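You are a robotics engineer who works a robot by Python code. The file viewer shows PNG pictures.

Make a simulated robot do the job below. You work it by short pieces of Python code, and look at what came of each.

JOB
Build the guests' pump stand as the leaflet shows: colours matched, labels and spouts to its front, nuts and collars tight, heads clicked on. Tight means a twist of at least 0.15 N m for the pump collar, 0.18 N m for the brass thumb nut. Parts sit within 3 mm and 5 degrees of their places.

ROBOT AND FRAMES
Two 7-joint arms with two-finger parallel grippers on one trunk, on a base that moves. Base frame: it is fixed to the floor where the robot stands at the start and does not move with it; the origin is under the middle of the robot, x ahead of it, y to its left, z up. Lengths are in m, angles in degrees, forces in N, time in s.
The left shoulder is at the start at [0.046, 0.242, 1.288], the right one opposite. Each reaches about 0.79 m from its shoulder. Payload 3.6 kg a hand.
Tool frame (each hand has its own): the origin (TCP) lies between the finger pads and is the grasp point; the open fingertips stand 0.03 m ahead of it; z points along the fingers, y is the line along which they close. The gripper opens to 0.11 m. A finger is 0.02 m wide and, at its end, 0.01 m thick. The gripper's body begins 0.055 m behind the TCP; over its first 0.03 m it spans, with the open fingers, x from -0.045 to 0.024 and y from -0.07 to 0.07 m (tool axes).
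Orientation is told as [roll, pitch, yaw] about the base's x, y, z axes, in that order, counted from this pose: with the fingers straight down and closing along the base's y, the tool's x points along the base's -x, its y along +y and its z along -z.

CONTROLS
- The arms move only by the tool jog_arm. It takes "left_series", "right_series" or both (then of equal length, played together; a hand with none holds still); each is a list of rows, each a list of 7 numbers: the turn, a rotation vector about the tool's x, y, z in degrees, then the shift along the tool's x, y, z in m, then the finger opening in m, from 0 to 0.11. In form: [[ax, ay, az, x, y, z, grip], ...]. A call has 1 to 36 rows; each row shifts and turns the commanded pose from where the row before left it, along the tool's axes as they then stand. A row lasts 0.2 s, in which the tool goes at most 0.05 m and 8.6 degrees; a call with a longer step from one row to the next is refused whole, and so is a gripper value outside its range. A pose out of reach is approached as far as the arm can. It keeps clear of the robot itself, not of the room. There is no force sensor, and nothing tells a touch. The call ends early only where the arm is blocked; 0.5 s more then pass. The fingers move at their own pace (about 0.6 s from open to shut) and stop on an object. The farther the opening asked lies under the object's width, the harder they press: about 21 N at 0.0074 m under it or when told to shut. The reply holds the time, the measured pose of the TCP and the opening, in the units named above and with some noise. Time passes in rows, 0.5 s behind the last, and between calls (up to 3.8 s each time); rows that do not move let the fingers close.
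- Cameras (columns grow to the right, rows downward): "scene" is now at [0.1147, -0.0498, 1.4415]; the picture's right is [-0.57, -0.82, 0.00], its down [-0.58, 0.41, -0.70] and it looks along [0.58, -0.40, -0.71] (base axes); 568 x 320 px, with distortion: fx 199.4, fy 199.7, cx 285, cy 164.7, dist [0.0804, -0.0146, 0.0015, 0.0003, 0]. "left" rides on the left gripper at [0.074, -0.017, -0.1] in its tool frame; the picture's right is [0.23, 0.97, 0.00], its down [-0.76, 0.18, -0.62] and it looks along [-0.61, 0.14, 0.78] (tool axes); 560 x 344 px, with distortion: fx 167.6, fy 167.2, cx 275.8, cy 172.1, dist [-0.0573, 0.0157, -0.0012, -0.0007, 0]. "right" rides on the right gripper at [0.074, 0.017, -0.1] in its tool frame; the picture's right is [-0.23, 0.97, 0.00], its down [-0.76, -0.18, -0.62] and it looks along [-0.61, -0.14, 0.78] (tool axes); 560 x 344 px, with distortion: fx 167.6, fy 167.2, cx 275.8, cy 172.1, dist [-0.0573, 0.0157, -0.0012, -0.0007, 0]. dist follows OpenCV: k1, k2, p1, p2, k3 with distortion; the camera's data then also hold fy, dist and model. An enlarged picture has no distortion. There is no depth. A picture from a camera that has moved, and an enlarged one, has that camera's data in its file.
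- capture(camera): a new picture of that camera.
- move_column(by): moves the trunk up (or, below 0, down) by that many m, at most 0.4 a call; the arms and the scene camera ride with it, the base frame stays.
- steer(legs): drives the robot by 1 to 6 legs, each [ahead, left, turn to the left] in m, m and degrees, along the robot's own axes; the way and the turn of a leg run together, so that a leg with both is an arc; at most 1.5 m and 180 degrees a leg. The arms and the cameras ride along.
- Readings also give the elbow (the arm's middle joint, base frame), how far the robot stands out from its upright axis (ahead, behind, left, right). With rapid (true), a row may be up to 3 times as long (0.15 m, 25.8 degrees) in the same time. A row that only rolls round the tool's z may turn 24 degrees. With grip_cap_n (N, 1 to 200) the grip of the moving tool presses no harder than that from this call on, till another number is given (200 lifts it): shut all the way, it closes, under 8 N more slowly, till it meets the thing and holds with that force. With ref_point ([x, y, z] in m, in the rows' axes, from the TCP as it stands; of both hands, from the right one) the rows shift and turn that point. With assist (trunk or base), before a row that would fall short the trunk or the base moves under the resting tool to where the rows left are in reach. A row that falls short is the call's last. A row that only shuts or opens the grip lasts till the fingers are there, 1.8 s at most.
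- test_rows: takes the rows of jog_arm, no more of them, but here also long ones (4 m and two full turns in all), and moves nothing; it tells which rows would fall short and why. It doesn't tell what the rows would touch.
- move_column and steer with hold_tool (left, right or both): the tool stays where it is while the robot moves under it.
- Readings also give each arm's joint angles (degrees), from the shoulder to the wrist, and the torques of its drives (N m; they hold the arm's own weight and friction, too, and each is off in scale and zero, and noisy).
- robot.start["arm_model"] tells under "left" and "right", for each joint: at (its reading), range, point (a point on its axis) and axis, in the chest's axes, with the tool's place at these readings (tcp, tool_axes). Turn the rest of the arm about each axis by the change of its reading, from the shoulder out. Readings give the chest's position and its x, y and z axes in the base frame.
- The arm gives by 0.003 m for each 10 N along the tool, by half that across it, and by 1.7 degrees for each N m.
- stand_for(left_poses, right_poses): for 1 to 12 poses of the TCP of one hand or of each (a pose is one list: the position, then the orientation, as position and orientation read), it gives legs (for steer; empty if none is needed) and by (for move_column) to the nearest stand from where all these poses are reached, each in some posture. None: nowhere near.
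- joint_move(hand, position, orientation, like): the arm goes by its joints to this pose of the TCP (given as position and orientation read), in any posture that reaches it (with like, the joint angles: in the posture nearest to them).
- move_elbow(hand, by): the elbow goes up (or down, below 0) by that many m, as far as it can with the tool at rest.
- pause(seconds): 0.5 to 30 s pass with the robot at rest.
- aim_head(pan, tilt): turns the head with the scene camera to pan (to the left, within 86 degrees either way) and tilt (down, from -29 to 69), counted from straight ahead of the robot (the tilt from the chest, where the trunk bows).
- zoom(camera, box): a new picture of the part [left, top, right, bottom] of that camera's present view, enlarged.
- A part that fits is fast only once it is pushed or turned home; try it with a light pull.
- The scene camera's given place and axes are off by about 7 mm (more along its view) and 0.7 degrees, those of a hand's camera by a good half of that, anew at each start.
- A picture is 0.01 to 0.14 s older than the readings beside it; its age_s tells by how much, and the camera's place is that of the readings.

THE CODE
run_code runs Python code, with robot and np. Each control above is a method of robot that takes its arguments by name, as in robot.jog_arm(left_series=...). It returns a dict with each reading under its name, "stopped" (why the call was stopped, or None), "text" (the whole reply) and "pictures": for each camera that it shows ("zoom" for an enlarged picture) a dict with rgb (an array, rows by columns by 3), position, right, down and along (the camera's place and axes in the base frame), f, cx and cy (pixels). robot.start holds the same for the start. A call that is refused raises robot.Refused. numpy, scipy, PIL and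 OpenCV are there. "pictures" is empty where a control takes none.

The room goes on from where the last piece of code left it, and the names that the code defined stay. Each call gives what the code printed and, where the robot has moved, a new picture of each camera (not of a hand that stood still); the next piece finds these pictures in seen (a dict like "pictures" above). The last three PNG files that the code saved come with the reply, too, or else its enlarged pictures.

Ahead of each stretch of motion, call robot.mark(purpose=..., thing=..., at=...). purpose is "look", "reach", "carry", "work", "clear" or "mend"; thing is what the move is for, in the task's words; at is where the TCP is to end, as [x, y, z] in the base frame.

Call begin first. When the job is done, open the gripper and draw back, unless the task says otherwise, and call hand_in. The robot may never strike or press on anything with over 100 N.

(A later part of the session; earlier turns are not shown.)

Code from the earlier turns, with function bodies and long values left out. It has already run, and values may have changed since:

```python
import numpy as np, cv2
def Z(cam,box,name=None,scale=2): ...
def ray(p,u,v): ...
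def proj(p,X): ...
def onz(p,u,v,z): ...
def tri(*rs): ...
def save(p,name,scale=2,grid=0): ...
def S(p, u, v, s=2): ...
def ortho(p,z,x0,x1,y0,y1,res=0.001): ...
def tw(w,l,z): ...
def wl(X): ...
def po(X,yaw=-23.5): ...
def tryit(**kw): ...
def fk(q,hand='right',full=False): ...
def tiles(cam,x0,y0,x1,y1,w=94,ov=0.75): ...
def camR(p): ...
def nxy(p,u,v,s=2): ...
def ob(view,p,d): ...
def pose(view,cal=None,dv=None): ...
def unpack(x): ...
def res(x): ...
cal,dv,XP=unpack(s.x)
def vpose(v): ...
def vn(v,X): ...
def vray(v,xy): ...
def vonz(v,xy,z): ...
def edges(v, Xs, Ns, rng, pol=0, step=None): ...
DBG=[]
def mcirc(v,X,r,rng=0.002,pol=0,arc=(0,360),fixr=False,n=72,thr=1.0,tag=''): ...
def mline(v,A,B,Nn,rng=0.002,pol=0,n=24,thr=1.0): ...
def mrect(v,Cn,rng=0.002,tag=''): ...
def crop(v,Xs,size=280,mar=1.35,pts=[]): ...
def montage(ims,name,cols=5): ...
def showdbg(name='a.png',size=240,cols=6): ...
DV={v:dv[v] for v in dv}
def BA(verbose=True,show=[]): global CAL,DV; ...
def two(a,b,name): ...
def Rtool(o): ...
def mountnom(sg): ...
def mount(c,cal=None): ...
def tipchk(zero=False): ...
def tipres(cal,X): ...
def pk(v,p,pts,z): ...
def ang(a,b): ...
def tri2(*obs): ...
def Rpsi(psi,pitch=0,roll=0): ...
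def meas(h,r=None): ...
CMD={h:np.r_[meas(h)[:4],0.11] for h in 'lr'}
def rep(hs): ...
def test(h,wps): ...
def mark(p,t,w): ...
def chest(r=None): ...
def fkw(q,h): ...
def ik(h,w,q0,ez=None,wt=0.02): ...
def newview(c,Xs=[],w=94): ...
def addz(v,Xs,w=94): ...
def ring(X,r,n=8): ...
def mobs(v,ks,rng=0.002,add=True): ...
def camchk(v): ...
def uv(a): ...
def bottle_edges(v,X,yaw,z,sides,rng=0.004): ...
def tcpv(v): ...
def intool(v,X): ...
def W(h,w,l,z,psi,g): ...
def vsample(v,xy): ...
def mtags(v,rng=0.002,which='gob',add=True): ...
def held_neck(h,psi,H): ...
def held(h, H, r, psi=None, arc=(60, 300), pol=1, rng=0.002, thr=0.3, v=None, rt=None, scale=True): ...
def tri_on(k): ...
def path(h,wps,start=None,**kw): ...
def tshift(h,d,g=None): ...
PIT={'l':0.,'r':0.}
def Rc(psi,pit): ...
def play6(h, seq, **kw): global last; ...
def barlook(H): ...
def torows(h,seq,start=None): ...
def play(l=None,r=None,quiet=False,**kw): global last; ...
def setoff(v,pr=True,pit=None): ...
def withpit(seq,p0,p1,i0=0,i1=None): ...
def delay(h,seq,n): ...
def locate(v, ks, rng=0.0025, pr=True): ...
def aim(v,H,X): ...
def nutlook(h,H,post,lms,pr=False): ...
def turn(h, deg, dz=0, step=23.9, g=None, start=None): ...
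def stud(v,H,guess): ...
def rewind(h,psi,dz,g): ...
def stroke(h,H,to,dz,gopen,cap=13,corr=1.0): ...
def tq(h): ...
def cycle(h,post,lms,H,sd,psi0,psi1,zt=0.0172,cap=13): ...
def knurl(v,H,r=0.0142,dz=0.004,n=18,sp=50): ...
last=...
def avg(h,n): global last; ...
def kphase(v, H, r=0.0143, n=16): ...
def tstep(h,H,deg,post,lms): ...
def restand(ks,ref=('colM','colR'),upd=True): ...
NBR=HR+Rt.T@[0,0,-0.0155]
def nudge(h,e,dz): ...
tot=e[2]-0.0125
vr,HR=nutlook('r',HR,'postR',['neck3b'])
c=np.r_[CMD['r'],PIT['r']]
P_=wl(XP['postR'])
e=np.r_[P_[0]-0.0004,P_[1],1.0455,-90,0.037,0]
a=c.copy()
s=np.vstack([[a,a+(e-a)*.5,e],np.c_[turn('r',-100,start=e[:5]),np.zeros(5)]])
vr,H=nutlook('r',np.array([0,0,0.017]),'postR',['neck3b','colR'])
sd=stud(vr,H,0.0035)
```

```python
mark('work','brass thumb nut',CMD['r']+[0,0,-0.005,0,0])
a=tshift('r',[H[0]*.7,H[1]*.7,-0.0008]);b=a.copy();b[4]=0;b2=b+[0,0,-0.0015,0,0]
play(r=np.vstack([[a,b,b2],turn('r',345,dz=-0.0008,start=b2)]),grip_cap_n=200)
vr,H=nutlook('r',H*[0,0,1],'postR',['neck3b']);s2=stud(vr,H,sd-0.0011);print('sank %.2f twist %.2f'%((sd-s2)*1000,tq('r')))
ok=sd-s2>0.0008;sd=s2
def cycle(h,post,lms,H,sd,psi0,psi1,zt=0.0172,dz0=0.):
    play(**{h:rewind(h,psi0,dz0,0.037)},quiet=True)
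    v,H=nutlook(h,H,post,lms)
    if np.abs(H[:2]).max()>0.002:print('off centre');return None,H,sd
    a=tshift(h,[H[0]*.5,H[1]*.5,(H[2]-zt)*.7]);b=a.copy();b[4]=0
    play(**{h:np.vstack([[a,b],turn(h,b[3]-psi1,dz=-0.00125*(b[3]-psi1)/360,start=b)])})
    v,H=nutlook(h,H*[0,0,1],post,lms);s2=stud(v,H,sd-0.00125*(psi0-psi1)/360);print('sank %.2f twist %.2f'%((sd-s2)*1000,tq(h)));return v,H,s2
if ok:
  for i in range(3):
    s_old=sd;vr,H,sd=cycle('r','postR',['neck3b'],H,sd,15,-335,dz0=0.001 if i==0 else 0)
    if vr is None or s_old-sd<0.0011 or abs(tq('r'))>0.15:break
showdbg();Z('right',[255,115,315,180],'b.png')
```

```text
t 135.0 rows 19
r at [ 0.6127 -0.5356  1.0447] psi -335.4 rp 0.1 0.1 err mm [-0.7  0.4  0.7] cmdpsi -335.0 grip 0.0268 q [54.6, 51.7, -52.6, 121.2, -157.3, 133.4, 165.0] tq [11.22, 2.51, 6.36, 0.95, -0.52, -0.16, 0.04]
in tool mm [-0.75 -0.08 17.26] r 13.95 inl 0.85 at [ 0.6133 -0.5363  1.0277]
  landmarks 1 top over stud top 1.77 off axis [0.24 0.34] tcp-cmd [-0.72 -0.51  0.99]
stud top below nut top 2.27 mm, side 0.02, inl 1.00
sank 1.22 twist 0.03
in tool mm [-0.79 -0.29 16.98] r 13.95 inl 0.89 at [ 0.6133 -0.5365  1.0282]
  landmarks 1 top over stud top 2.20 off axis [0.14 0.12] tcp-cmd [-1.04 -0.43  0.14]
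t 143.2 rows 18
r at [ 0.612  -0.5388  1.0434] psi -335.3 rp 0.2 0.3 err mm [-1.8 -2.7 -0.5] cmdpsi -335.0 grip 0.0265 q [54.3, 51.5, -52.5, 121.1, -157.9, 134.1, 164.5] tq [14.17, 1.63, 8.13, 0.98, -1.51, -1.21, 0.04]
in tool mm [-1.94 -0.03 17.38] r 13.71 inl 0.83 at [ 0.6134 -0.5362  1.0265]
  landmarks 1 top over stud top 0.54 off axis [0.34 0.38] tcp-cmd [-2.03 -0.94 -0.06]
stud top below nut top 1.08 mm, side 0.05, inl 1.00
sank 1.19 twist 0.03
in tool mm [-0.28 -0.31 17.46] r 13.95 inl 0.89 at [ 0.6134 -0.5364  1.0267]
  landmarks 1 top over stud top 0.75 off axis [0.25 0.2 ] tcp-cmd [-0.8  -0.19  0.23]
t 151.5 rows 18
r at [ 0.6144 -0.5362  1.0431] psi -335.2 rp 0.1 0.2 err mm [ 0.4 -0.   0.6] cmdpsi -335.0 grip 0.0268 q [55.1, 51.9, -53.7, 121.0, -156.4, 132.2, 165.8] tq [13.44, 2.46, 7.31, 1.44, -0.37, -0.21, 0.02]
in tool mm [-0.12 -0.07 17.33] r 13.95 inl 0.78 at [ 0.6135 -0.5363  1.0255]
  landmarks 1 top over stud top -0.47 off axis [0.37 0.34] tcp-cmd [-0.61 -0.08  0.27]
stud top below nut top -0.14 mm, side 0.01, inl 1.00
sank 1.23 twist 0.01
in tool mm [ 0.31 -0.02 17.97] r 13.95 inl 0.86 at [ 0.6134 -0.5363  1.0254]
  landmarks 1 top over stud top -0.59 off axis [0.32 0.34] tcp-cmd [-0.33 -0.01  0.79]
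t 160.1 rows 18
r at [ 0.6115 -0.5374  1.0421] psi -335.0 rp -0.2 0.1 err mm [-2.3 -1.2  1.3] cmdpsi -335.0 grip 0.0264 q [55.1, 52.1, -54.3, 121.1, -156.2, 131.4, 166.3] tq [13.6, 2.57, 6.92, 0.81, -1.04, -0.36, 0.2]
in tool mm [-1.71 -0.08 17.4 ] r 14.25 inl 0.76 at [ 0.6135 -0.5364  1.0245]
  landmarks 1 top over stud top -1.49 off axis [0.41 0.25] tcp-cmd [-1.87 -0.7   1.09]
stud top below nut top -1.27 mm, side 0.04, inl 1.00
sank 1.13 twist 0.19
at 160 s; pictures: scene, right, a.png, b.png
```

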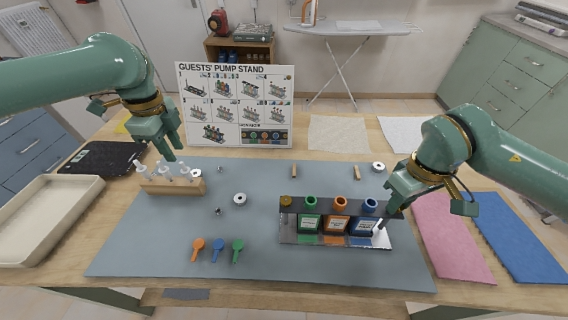

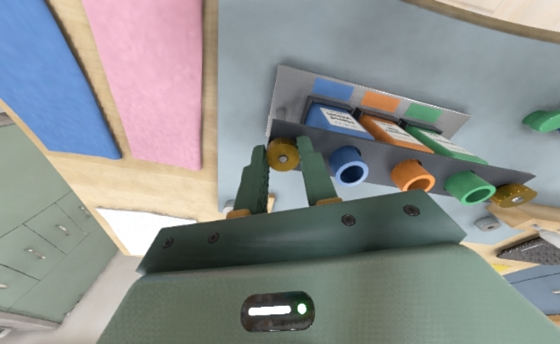

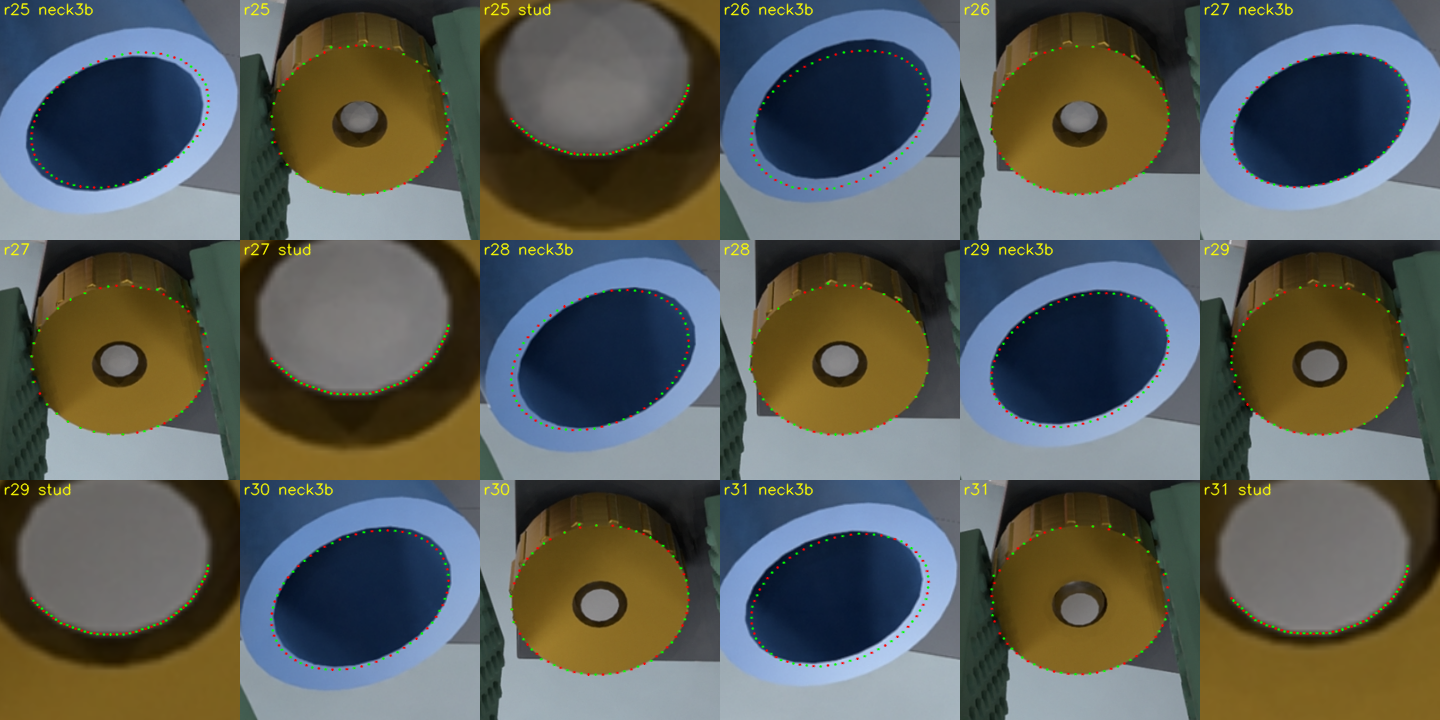

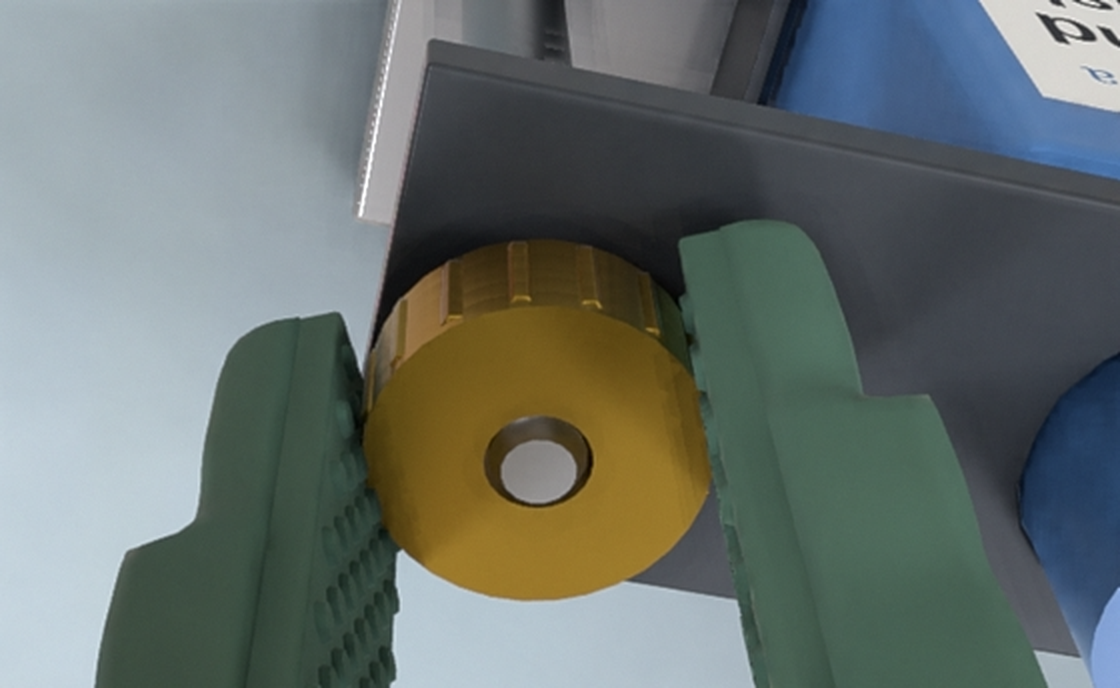

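```python
play(r=rewind('r',-150,0,0.037),quiet=True)
vr,H=nutlook('r',H*[0,0,1],'postR',['neck3b']);sd=stud(vr,H,sd);print(kphase(vr,H))
a=tshift('r',[H[0]*.5,H[1]*.5,(H[2]-0.0165)*.7]);b=a.copy();b[4]=0
play(r=[a,b],quiet=True)
for d in (0,10,10):vr,H=tstep('r',H,d,'postR',['neck3b'])
sd=stud(vr,H,sd);DBG.clear()
```

```text
in tool mm [-1.36 -0.5  16.78] r 13.95 inl 0.97 at [ 0.6134 -0.5364  1.0245]
  landmarks 1 top over stud top -1.50 off axis [0.29 0.19] tcp-cmd [0.98 0.1  0.45]
stud top below nut top -1.31 mm, side 0.01, inl 1.00
-11.020929435759774
psi -150 twist -0.04 lag -0.10 width 0.0266 knurl 11.1 [-1.2 -0.1 16.5]
psi -160 twist 0.18 lag 0.10 width 0.0266 knurl 6.8 [-0.4 -0.2 16.4]
psi -170 twist 0.19 lag 0.32 width 0.0267 knurl 6.0 [-0.5 -0.1 16.5]
stud top below nut top -1.33 mm, side 0.01, inl 1.00
at 165 s; pictures: scene, right, 664_zoom.png, 667_zoom.png, 670_zoom.png
```

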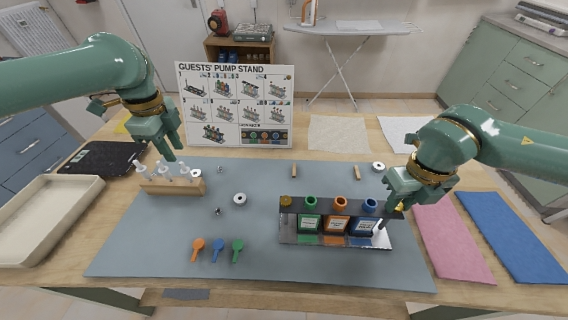

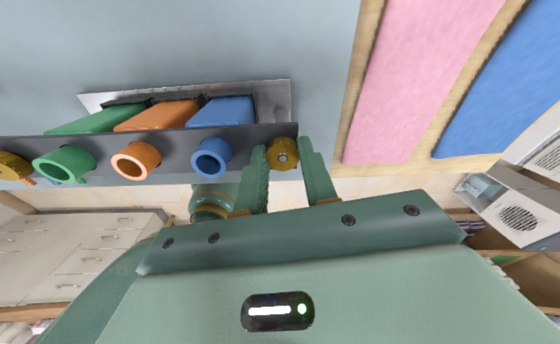

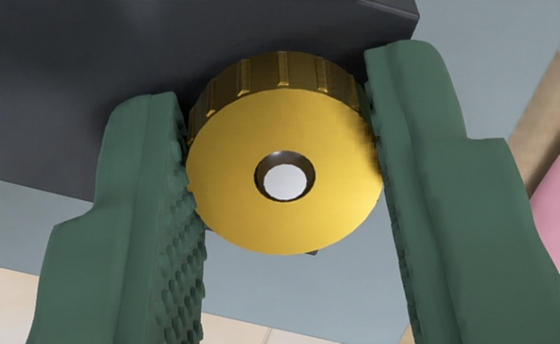

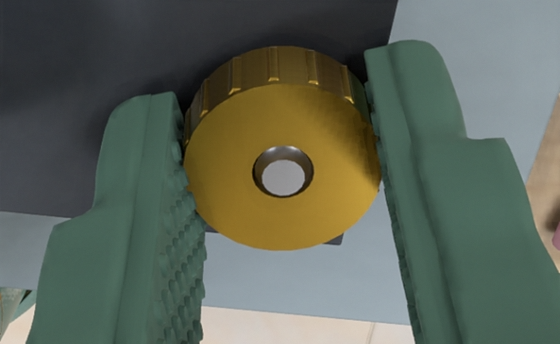

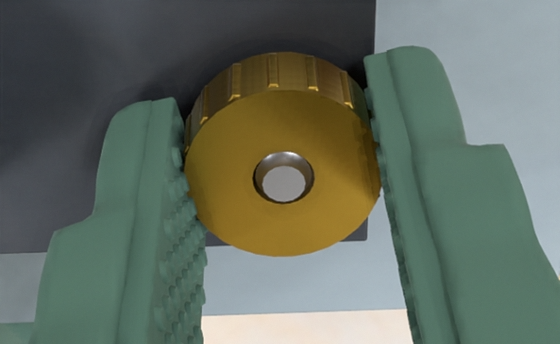

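```python
k0=kphase(vr,H)
for i in range(7):
    vr,H=tstep('r',H,20 if tq('r')<0.27 else 8,'postR',['neck3b']);k=kphase(vr,H);sd=stud(vr,H,sd);DBG.clear()
    slip=abs((k-k0+11.25)%22.5-11.25);k0=k
    if tq('r')>0.36 or slip>5:break
```

```text
psi -190 twist 0.24 lag 0.11 width 0.0266 knurl 5.1 [-0.8 -0.1 16.5]
stud top below nut top -1.39 mm, side 0.00, inl 1.00
psi -210 twist 0.16 lag 0.15 width 0.0271 knurl 0.0 [-1.4 -0.1 16.6]
stud top below nut top -1.40 mm, side 0.02, inl 1.00
at 166 s; pictures: scene, right, 674_zoom.png, 677_zoom.png
```

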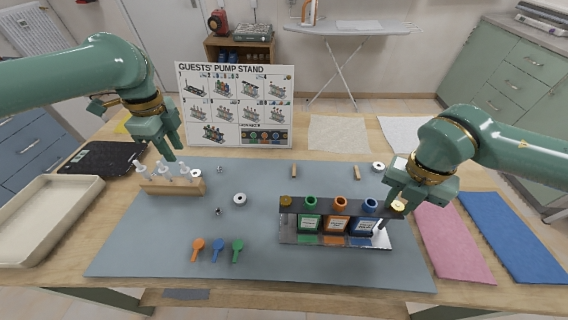

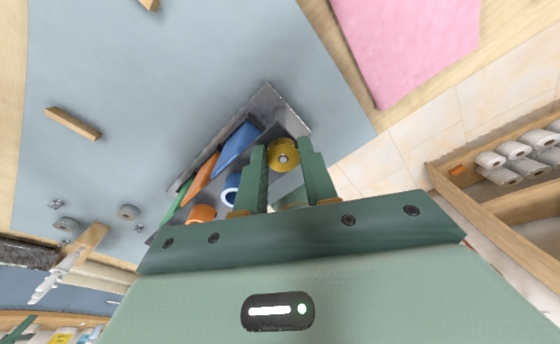

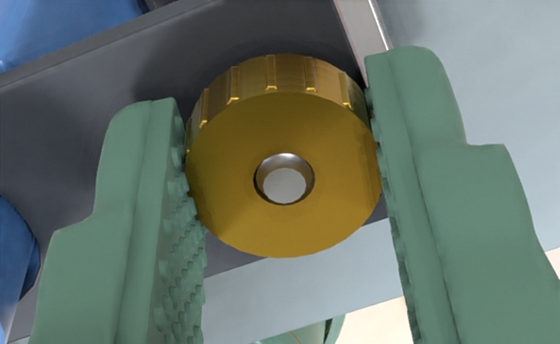

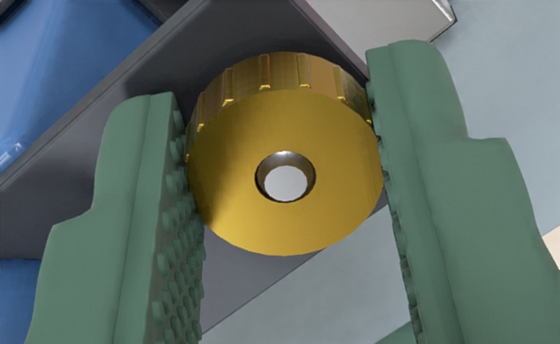

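```python
k0=kphase(vr,H);tot=0
for i in range(8):
    vr,H=tstep('r',H,8,'postR',['neck3b']);k=kphase(vr,H);sd=stud(vr,H,sd);DBG.clear()
    slip=-((k-k0+15)%22.5-15);k0=k;tot+=slip;print('   slip %.1f'%slip)
    if tq('r')>0.38 or tot>24:break
```

```text
psi -218 twist 0.11 lag 0.01 width 0.0274 knurl -7.5 [-1.  -0.1 16.6]
stud top below nut top -1.40 mm, side 0.02, inl 1.00
   slip 7.5
psi -226 twist 0.02 lag -0.25 width 0.0267 knurl 6.8 [-0.7 -0.1 16.7]
stud top below nut top -1.38 mm, side 0.03, inl 1.00
   slip 8.2
psi -234 twist 0.17 lag 0.27 width 0.0266 knurl -0.9 [-1.3 -0.1 16.8]
stud top below nut top -1.40 mm, side 0.01, inl 1.00
   slip 7.7
psi -242 twist 0.17 lag 0.14 width 0.0269 knurl -8.3 [-1.  -0.1 16.9]
stud top below nut top -1.39 mm, side 0.00, inl 1.00
   slip 7.4
at 168 s; pictures: scene, right, 684_zoom.png, 687_zoom.png, 690_zoom.png
```

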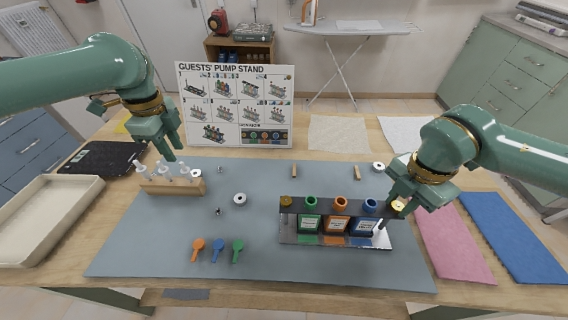

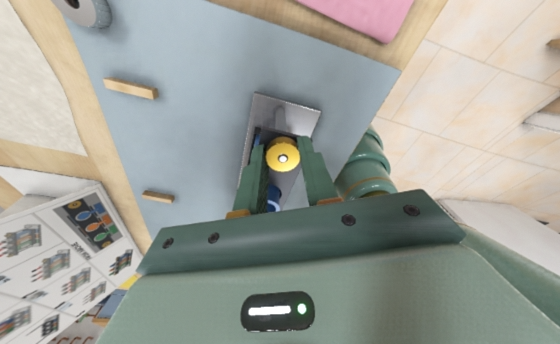

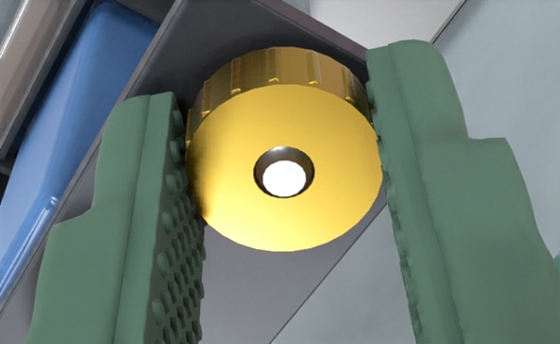

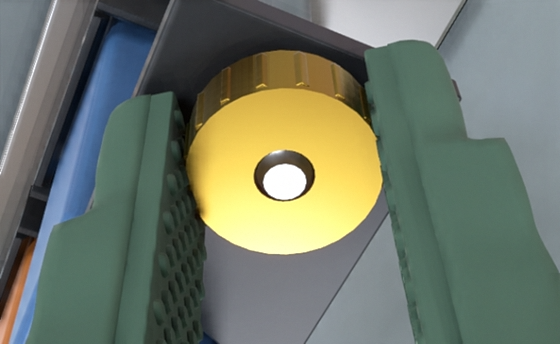

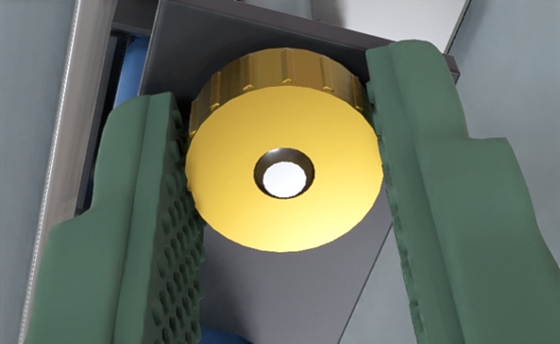

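```python
play(r=turn('r',47.8))
vr,H=tstep('r',H,0,'postR',['neck3b']);sd=stud(vr,H,sd);DBG.clear()
```

```text
t 169.1 rows 2
r at [ 0.6118 -0.5366  1.0415] psi -290.3 rp 0.0 -0.1 err mm [-1.3 -0.3  0.9] cmdpsi -289.8 grip 0.0263 q [61.7, 54.9, -62.7, 121.2, -148.1, 122.9, 128.1] tq [12.95, 1.37, 6.38, 1.55, -0.04, -0.15, 0.04]
psi -290 twist 0.03 lag -0.50 width 0.0263 knurl -10.2 [-2.5 -0.1 17.5]
stud top below nut top -1.41 mm, side 0.02, inl 1.00
at 169 s; pictures: scene, right, 694_zoom.png
```

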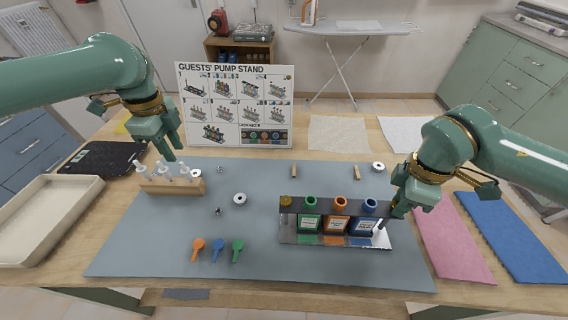

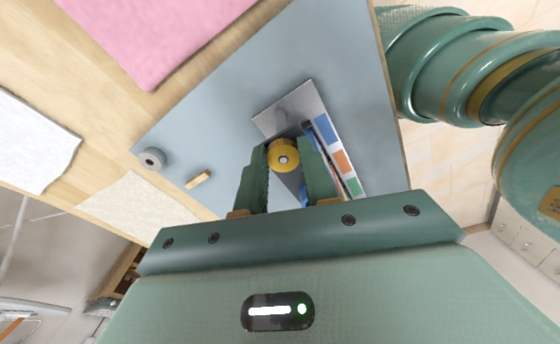

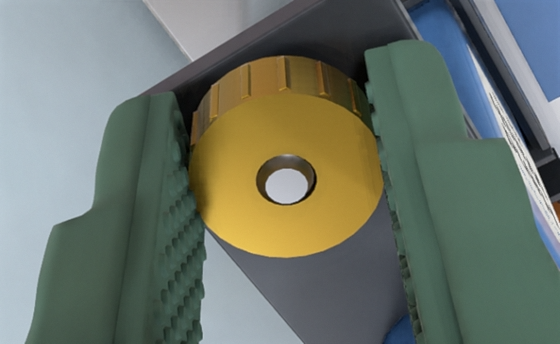

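```python
for d in (4,2.5,2.5,2.5):
    vr,H=tstep('r',H,d,'postR',['neck3b'])
    last=robot.pause(seconds=0.5);print('      again %.2f'%tq('r'),last['right_joint torques'],last['right_joint angles'][6])
sd=stud(vr,H,sd);DBG.clear()
```

```text
psi -294 twist 0.15 lag 0.31 width 0.0266 knurl 9.0 [-1.8 -0.1 17.5]
      again 0.17 [12.63, 2.01, 6.32, 1.3, -0.57, -0.04, 0.18] 131.1
psi -296 twist 0.22 lag 0.42 width 0.0268 knurl 6.6 [-1.7 -0.1 17.4]
      again 0.19 [12.51, 2.35, 6.49, 1.18, -0.57, -0.12, 0.2] 133.2
psi -299 twist 0.22 lag 0.05 width 0.0269 knurl 4.5 [-1.6 -0.1 17.4]
      again 0.13 [12.6, 2.35, 6.61, 0.9, -0.24, -0.05, 0.14] 135.6
psi -301 twist 0.18 lag 0.29 width 0.0266 knurl 3.0 [-1.5 -0.1 17.4]
      again 0.11 [12.18, 2.3, 6.76, 1.22, -0.28, -0.16, 0.12] 137.5
stud top below nut top -1.39 mm, side 0.02, inl 1.00
at 173 s; pictures: scene, right, 702_zoom.png, 706_zoom.png, 710_zoom.png
```

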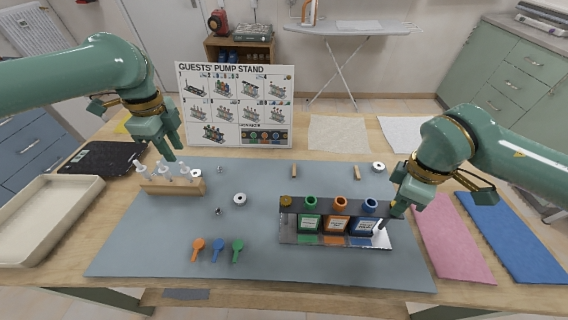

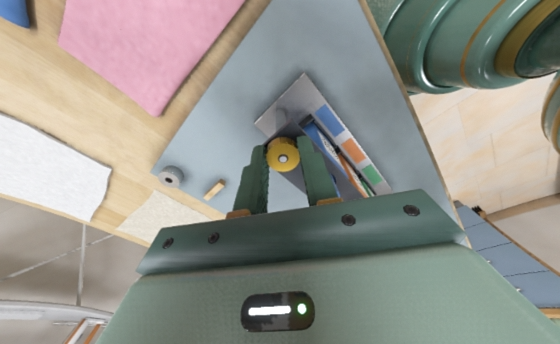

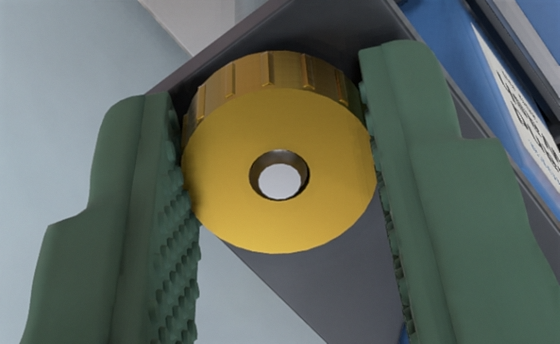

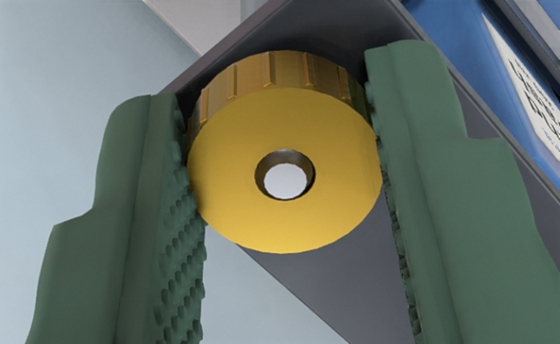

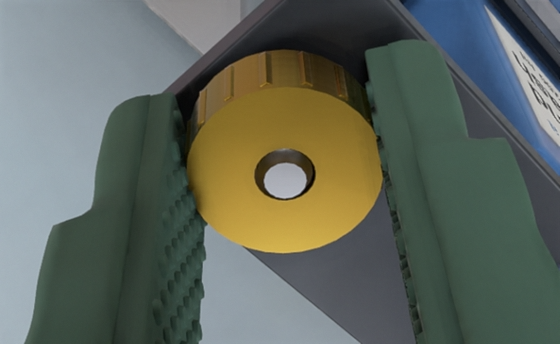

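```python
c=CMD['r'].copy();c[4]=0.035;a=c+[0,0,-0.0015,18,0];a2=c+[0,0,-0.002,37,0]
play(r=np.vstack([[c,c+[0,0,-0.002,8,0]],turn('r',-29,start=c+[0,0,-0.002,8,0])]),quiet=True)
vr,H=nutlook('r',H*[0,0,1]-[0,0,0.002],'postR',['neck3b']);print(kphase(vr,H))
a=tshift('r',[H[0]*.7,H[1]*.7,(H[2]-0.0154)*.8]);b=a.copy();b[4]=0
play(r=[a,b],grip_cap_n=200)
for d in (0,4,4,4):vr,H=tstep('r',H,d,'postR',['neck3b'])
sd=stud(vr,H,sd);DBG.clear()
```

```text
in tool mm [-1.12 -0.08 15.48] r 13.95 inl 0.90 at [ 0.6134 -0.5368  1.0255]
  landmarks 0 top over stud top -0.42 off axis [ 0.31 -0.2 ] tcp-cmd [ 0.39 -1.52  2.44]
-7.144095412664323
t 175.4 rows 2
r at [ 0.6129 -0.5358  1.039 ] psi -264.6 rp 0.0 0.1 err mm [-0.2 -0.2  0.5] cmdpsi -264.3 grip 0.0268 q [65.6, 55.5, -67.9, 121.1, -144.8, 119.0, 105.7] tq [11.84, 1.64, 6.66, 0.84, -0.23, -0.28, 0.02]
psi -264 twist 0.01 lag -0.31 width 0.0268 knurl -7.1 [-0.1 -0.1 15. ]
psi -268 twist 0.22 lag 0.28 width 0.0264 knurl -9.8 [ 0.1 -0.1 15.2]
psi -272 twist 0.18 lag 0.28 width 0.0270 knurl 9.2 [ 0.2 -0.1 15.1]
psi -276 twist 0.16 lag 0.30 width 0.0271 knurl 5.5 [ 0.4 -0.1 14.9]
stud top below nut top -1.39 mm, side 0.00, inl 1.00
at 177 s; pictures: scene, right, 722_zoom.png, 725_zoom.png, 728_zoom.png
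```

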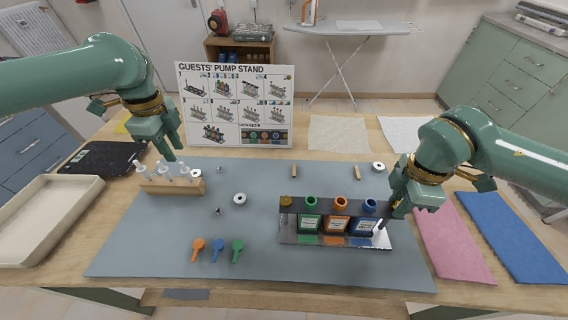

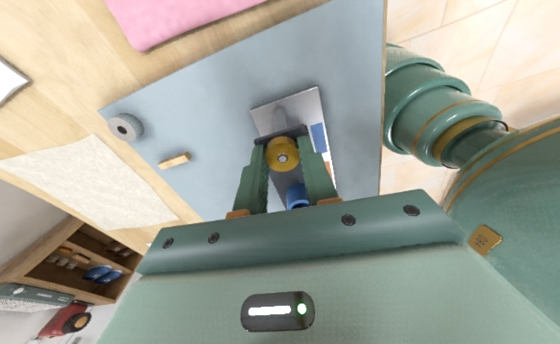

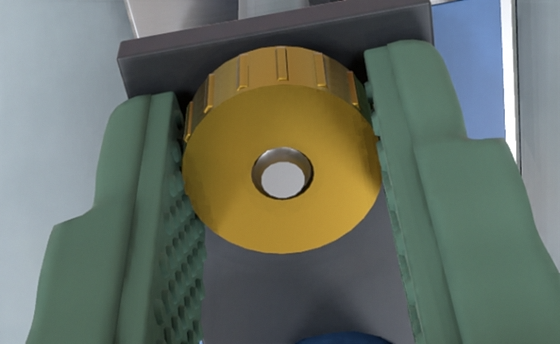

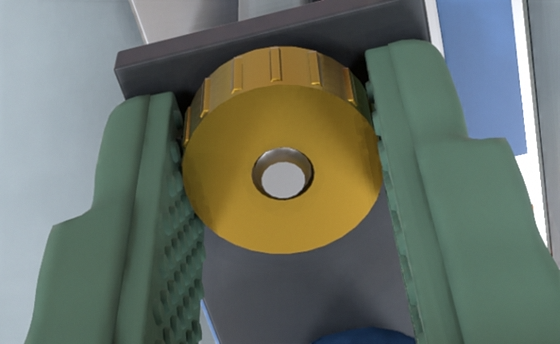

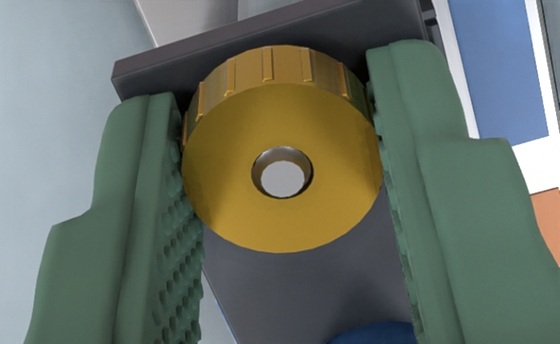

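```python
play(r=turn('r',63))
vr,H=tstep('r',H,0,'postR',['neck3b']);sd=stud(vr,H,sd);DBG.clear()
vs=restand(['neck1b','neck2b','neck3b']);DBG.clear()
Z('scene',[266,186,336,226],'b.png');Z('scene',[345,186,415,226],'c.png')
```

```text
t 178.0 rows 3
r at [ 0.6138 -0.5345  1.0395] psi -339.4 rp -0.2 0.1 err mm [0.7 1.1 1. ] cmdpsi -339.3 grip 0.0272 q [54.6, 51.8, -54.1, 121.0, -157.0, 131.5, 170.5] tq [11.32, 1.74, 5.69, 2.96, 0.53, 0.37, 0.14]
psi -339 twist 0.13 lag -0.13 width 0.0272 knurl 9.6 [-0.3 -0.2 15.2]
stud top below nut top -1.44 mm, side 0.02, inl 1.00
view bias [-0.02  0.04  0.  ]
neck1b [ 0.6128 -0.3363  1.0306] moved [-0.05 -0.42  0.  ] r 10.08
neck2b [ 0.6137 -0.4066  1.0306] moved [-0.36 -0.14  0.  ] r 10.08
neck3b [ 0.6134 -0.4761  1.0306] moved [-0.38 -0.07  0.  ] r 10.07
at 178 s; pictures: scene, right, b.png, c.png
```

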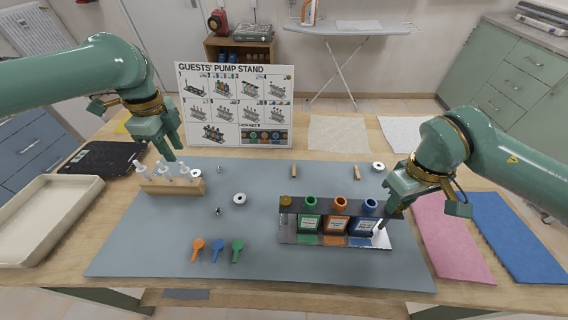

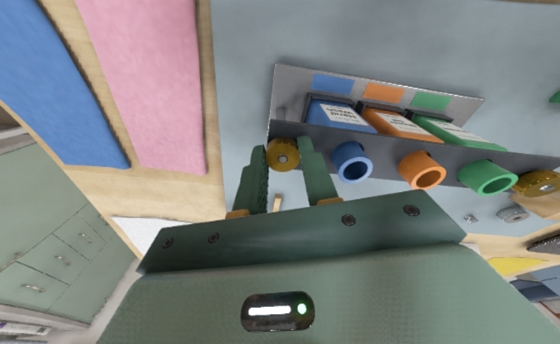

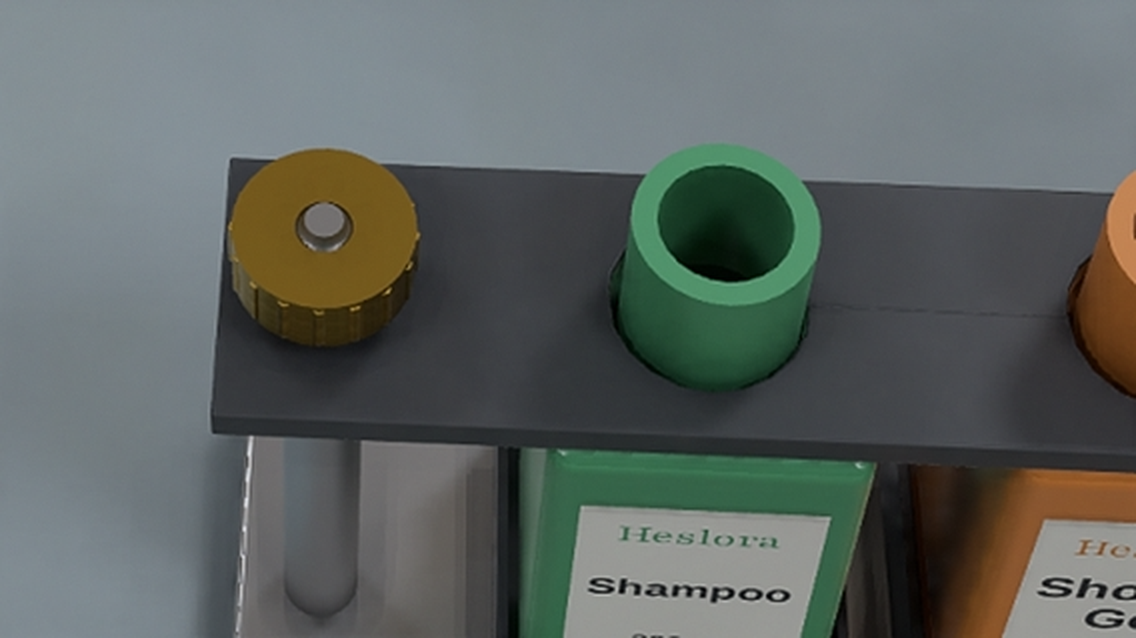

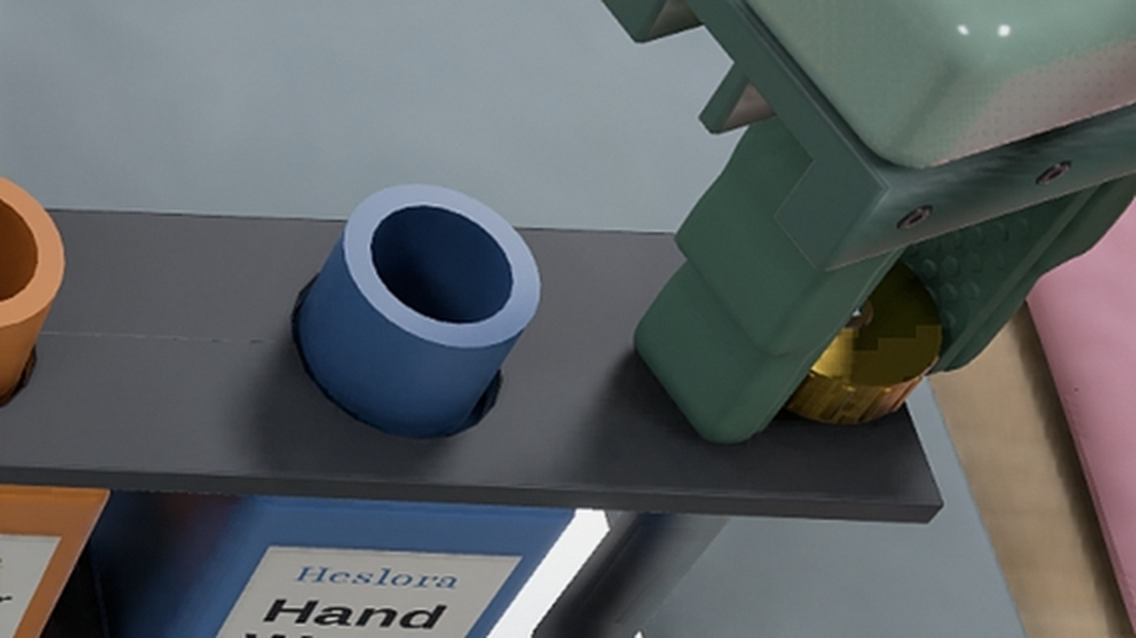

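```python
vl=newview('l');locate(vl,['colL']);vs=newview('s');DV[vs]=DV['s11'].copy();DBG.clear()
def tri3(obs):
    rs=[]
    for v,xy in obs:t,d=vray(v,xy);rs.append((t,d[0]))
    return tri(*rs)
PF={}
for k in ['p3','p2','p1']:
    obs=[];X=XP[k]-[0,0,0.029]
    for v in [vl,'l1',vs,'s0']:
        if k=='p1' and v==vl:continue
        if v in (vl,vs):addz(v,ring(X,.016))
        m=mcirc(v,X,0.013,0.002,tag=k,thr=.5)
        if m:print(k,v,wl(m['X']),'r %.2f'%(m['r']*1000),round(m['inl'],2));obs.append((v,m['xy']))
    PF[k]=tri3(obs);print('  ->',wl(PF[k][0]),np.round(PF[k][1],4))
showdbg();ps=Z('scene',[168,150,222,198],'b.png');pl=Z('left',[250,95,305,145],'c.png')
```

```text
colL r 18.95 inl 0.92 [-0.46 -0.74  0.31]
p3 l43 [0.7138 0.0129 1.0047] r 13.33 0.81
p3 l1 [0.7137 0.0128 1.0047] r 13.38 0.74
p3 s17 [0.713  0.0116 1.0047] r 13.34 0.78
p3 s0 [0.7123 0.0125 1.0047] r 13.46 0.82
  -> [0.714  0.0125 1.0034] [0.0001 0.0001 0.0001 0.    ]
p2 l43 [0.714  0.0725 1.004 ] r 13.41 1.0
p2 l1 [0.714  0.0725 1.004 ] r 13.41 0.81
p2 s17 [0.7137 0.072  1.004 ] r 13.39 0.85
p2 s0 [0.7133 0.0725 1.004 ] r 13.48 0.79
  -> [0.7141 0.0725 1.0034] [0.0001 0.     0.0001 0.0001]
p1 l1 [0.714  0.1323 1.0041] r 13.44 0.76
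p1 s17 [0.7137 0.1318 1.0041] r 13.47 0.82
p1 s0 [0.7133 0.1324 1.0041] r 13.46 0.82
  -> [0.7142 0.1325 1.0034] [0. 0. 0.]
at 178 s; pictures: a.png, b.png, c.png
```

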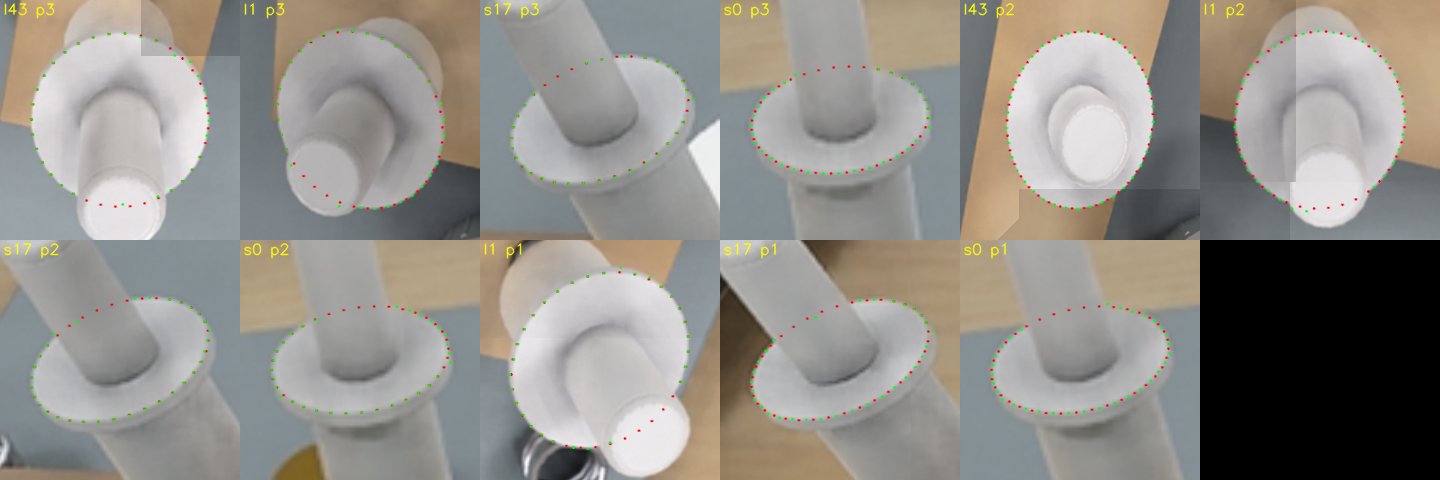

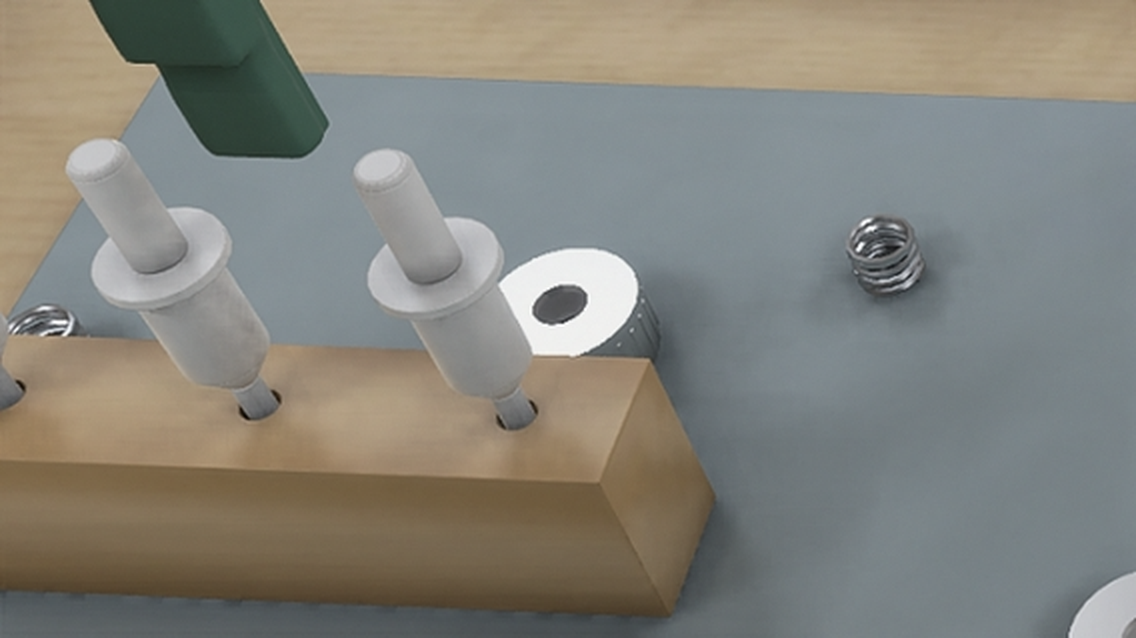

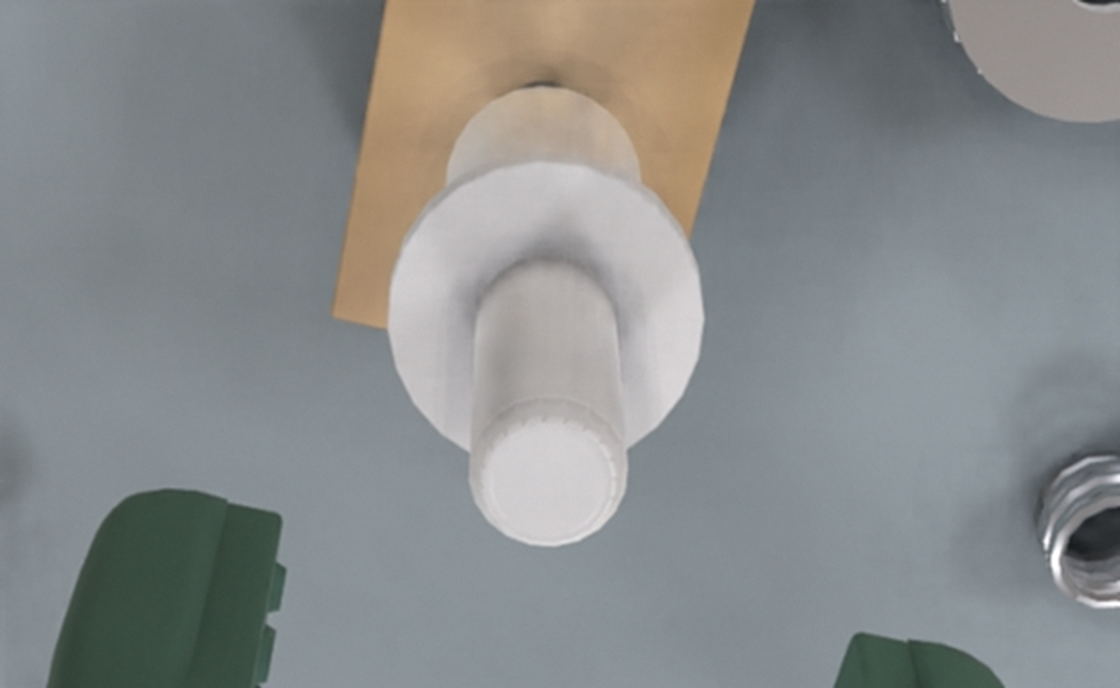

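```python
print(wl(XP['colR']))
test('l',[[.714,.0125,1.0364,-90,.03],[.714,.0125,1.19,-90,0],[.62,-.2,1.19,-90,0]])
c=CMD['r'];test('r',[[c[0],c[1],1.1,c[3],.04],[.72,-.66,1.1,-230,.05],[.8395,-.5905,1.0,-30,.05],[.8395,-.5905,.93,-30,.05]])
q=np.array(last['left_joint angles'])
for ps_ in (-90,-45,0):
  for w in ([.6134,-.476,1.185],[.6134,-.476,1.066]):
    q2,e=ik('l',w+[ps_],q,wt=0.003);print(ps_,w,q2.round(0),round(e,2),wl(fkw(q2,'l')[2][3]).round(2))
```

```text
[ 0.8388 -0.5923  0.916 ]
every row is in reach
every row is in reach
-90 [0.6134, -0.476, 1.185] [ 110.  -23.  -92.   58.  142. -110.   26.] 0.0 [ 0.54 -0.2   1.36]
-90 [0.6134, -0.476, 1.066] [  93.  -22.  -96.   61.  124. -102.   25.] 0.0 [ 0.55 -0.19  1.28]
-45 [0.6134, -0.476, 1.185] [ 114.  -23.  -98.   58.  147. -105.   68.] 0.0 [ 0.53 -0.2   1.38]
-45 [0.6134, -0.476, 1.066] [  98.  -23. -102.   61.  129.  -96.   67.] 0.0 [ 0.55 -0.2   1.3 ]
0 [0.6134, -0.476, 1.185] [ 114.  -23.  -98.   58.  147. -105.  113.] 0.0 [ 0.53 -0.2   1.38]
0 [0.6134, -0.476, 1.066] [  98.  -23. -102.   61.  129.  -96.  112.] 0.0 [ 0.55 -0.2   1.3 ]
at 178 s; pictures: scene
```

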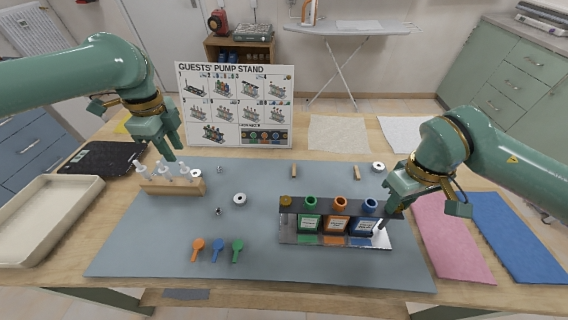

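```python
setoff(vl);FL={k:wl(PF[k][0]) for k in PF}
c=CMD['r'].copy();c[4]=0.037
sr=np.vstack([[c,c+[0,0,0.004,0,0]],path('r',[[c[0],c[1],1.085,c[3]+15,0.037],[0.68,-0.67,1.10,-255,0.052]],blend=0.02,start=c+[0,0,0.004,0,0])])
f=FL['p3'];tl=W('l',f[0],f[1],1.0364,-90,0.034);sl=path('l',[tl],v=0.015)
mark('reach','pump',tl)
play(l=delay('l',sl,len(sr)-len(sl)),r=sr)
def pumplook(H=np.array([0,0,0.033]),rng=0.002):
    v,H=held('l',H,0.0135,arc=(100,260),pol=0,rng=rng,thr=.5,scale=False);return v,H
vl=newview('l');p,Rt=tcpv(vl);locate(vl,['colL']);p,Rt=tcpv(vl);X=PF['p3'][0];addz(vl,ring(X,.016));m=mcirc(vl,X,0.0135,0.002,thr=.5,tag='fl');H=intool(vl,m['X']);print(H*1000,m['r'],m['inl'])
if np.abs(H[:2]).max()<0.003:
    a=tshift('l',[H[0]*.6,H[1]*.8,0],0.02);b=a.copy();b[4]=0
    play(l=[a,b],grip_cap_n=200)
showdbg()
```

```text
l43 true-cmd mm [-1.32  0.89  0.9 ] deg [-0.13 -0.07  0.26]
t 181.2 rows 13
l at [0.7121 0.0138 1.0378] psi -89.8 rp 0.0 -0.1 err mm [-3.3  2.1  2.3] cmdpsi -90.3 grip 0.0340 q [85.8, 53.7, -89.8, 95.4, 115.8, -101.0, -16.3] tq [16.53, 0.98, 6.11, 1.16, 0.05, 0.23, 0.16]
r at [ 0.6798 -0.6706  1.1006] psi -255.4 rp 0.3 0.1 err mm [-0.2 -0.6  0.6] cmdpsi -255.0 grip 0.0521 q [77.9, 64.8, -69.0, 100.0, -137.0, 120.8, 67.2] tq [13.37, 1.47, 7.38, 0.83, -0.13, 0.06, 0.04]
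  colL r 18.93 inl 0.96 [-0.01 -0.23  0.44]
[-1.9295  1.3642 33.7319] 0.01343179923662138 0.6944444444444444
t 182.0 rows 2
l at [0.7141 0.0126 1.0363] psi -90.3 rp 0.1 -0.2 err mm [-2.3  2.1  0.8] cmdpsi -90.3 grip 0.0110 q [85.7, 53.2, -89.8, 94.9, 115.9, -101.1, -16.7] tq [16.72, 0.0, 6.37, 0.82, -0.04, 0.19, 0.11]
at 182 s; pictures: scene, right, left, a.png
```

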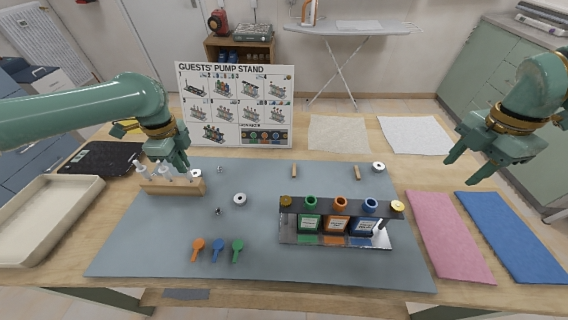

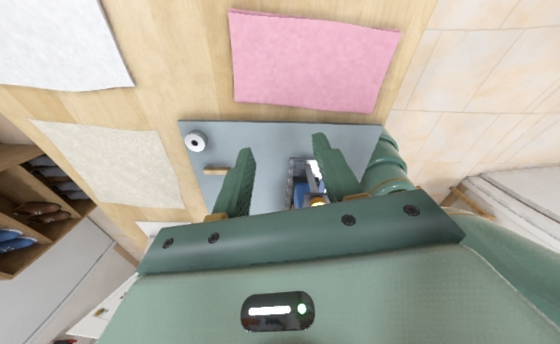

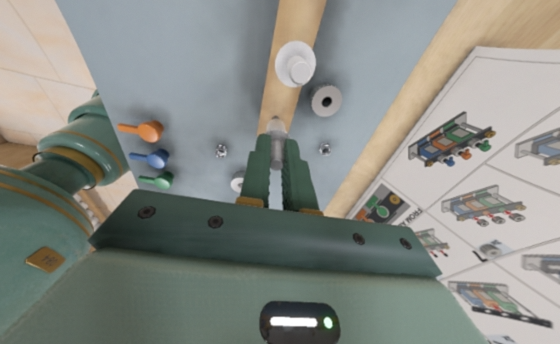

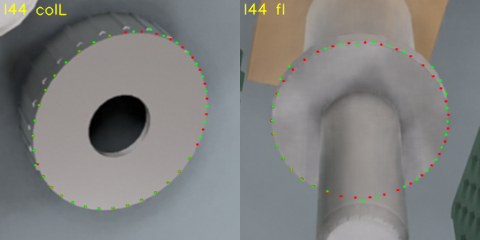

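```python
c=CMD['l'].copy();n3=wl(XP['neck3b']);tg=[n3[0],n3[1],1.182,-90,0]
sl=path('l',[[c[0],c[1],1.15,c[3],0],[0.70,-0.06,1.195,-90,0],[n3[0],n3[1],1.195,-90,0],tg],blend=[0.03,0.04,0.008],acc=0.008)
cr=wl(XP['colR']);sr=path('r',[[cr[0]-0.02,cr[1]-0.02,1.07,-60,0.054],[cr[0],cr[1],1.0,-30,0.054]],blend=0.04)
print(len(sl),len(sr))
mark('carry','pump',tg)
play(l=sl,r=sr)
vl=newview('l');locate(vl,['neck2b','neck3b','neck1b']);showdbg()
pl=Z('left',[235,70,325,190],'b.png');ps=Z('scene',[340,110,440,220],'c.png')
```

```text
21 28
t 188.2 rows 28
l at [ 0.6144 -0.4753  1.1848] psi -89.7 rp 0.0 0.2 err mm [1.  0.7 2.8] cmdpsi -90.0 grip 0.0110 q [110.6, -22.9, -93.6, 57.7, 143.3, -109.3, 25.8] tq [15.94, 2.41, 4.84, -1.56, 0.03, 0.15, 0.14]
r at [ 0.8396 -0.5948  0.9997] psi -30.4 rp 0.2 -0.2 err mm [ 0.9 -2.5 -0.3] cmdpsi -30.0 grip 0.0543 q [87.1, 26.8, -98.6, 43.8, -113.2, 92.2, -160.3] tq [21.23, 0.54, 4.84, -0.47, -0.04, -0.07, 0.04]
  neck2b r 10.11 inl 0.97 [-0.12  0.22 -1.18]
  neck3b r 10.11 inl 0.92 [-0.3   0.05 -1.19]
  neck1b no fit None
at 188 s; pictures: scene, right, left, a.png, b.png, c.png
```

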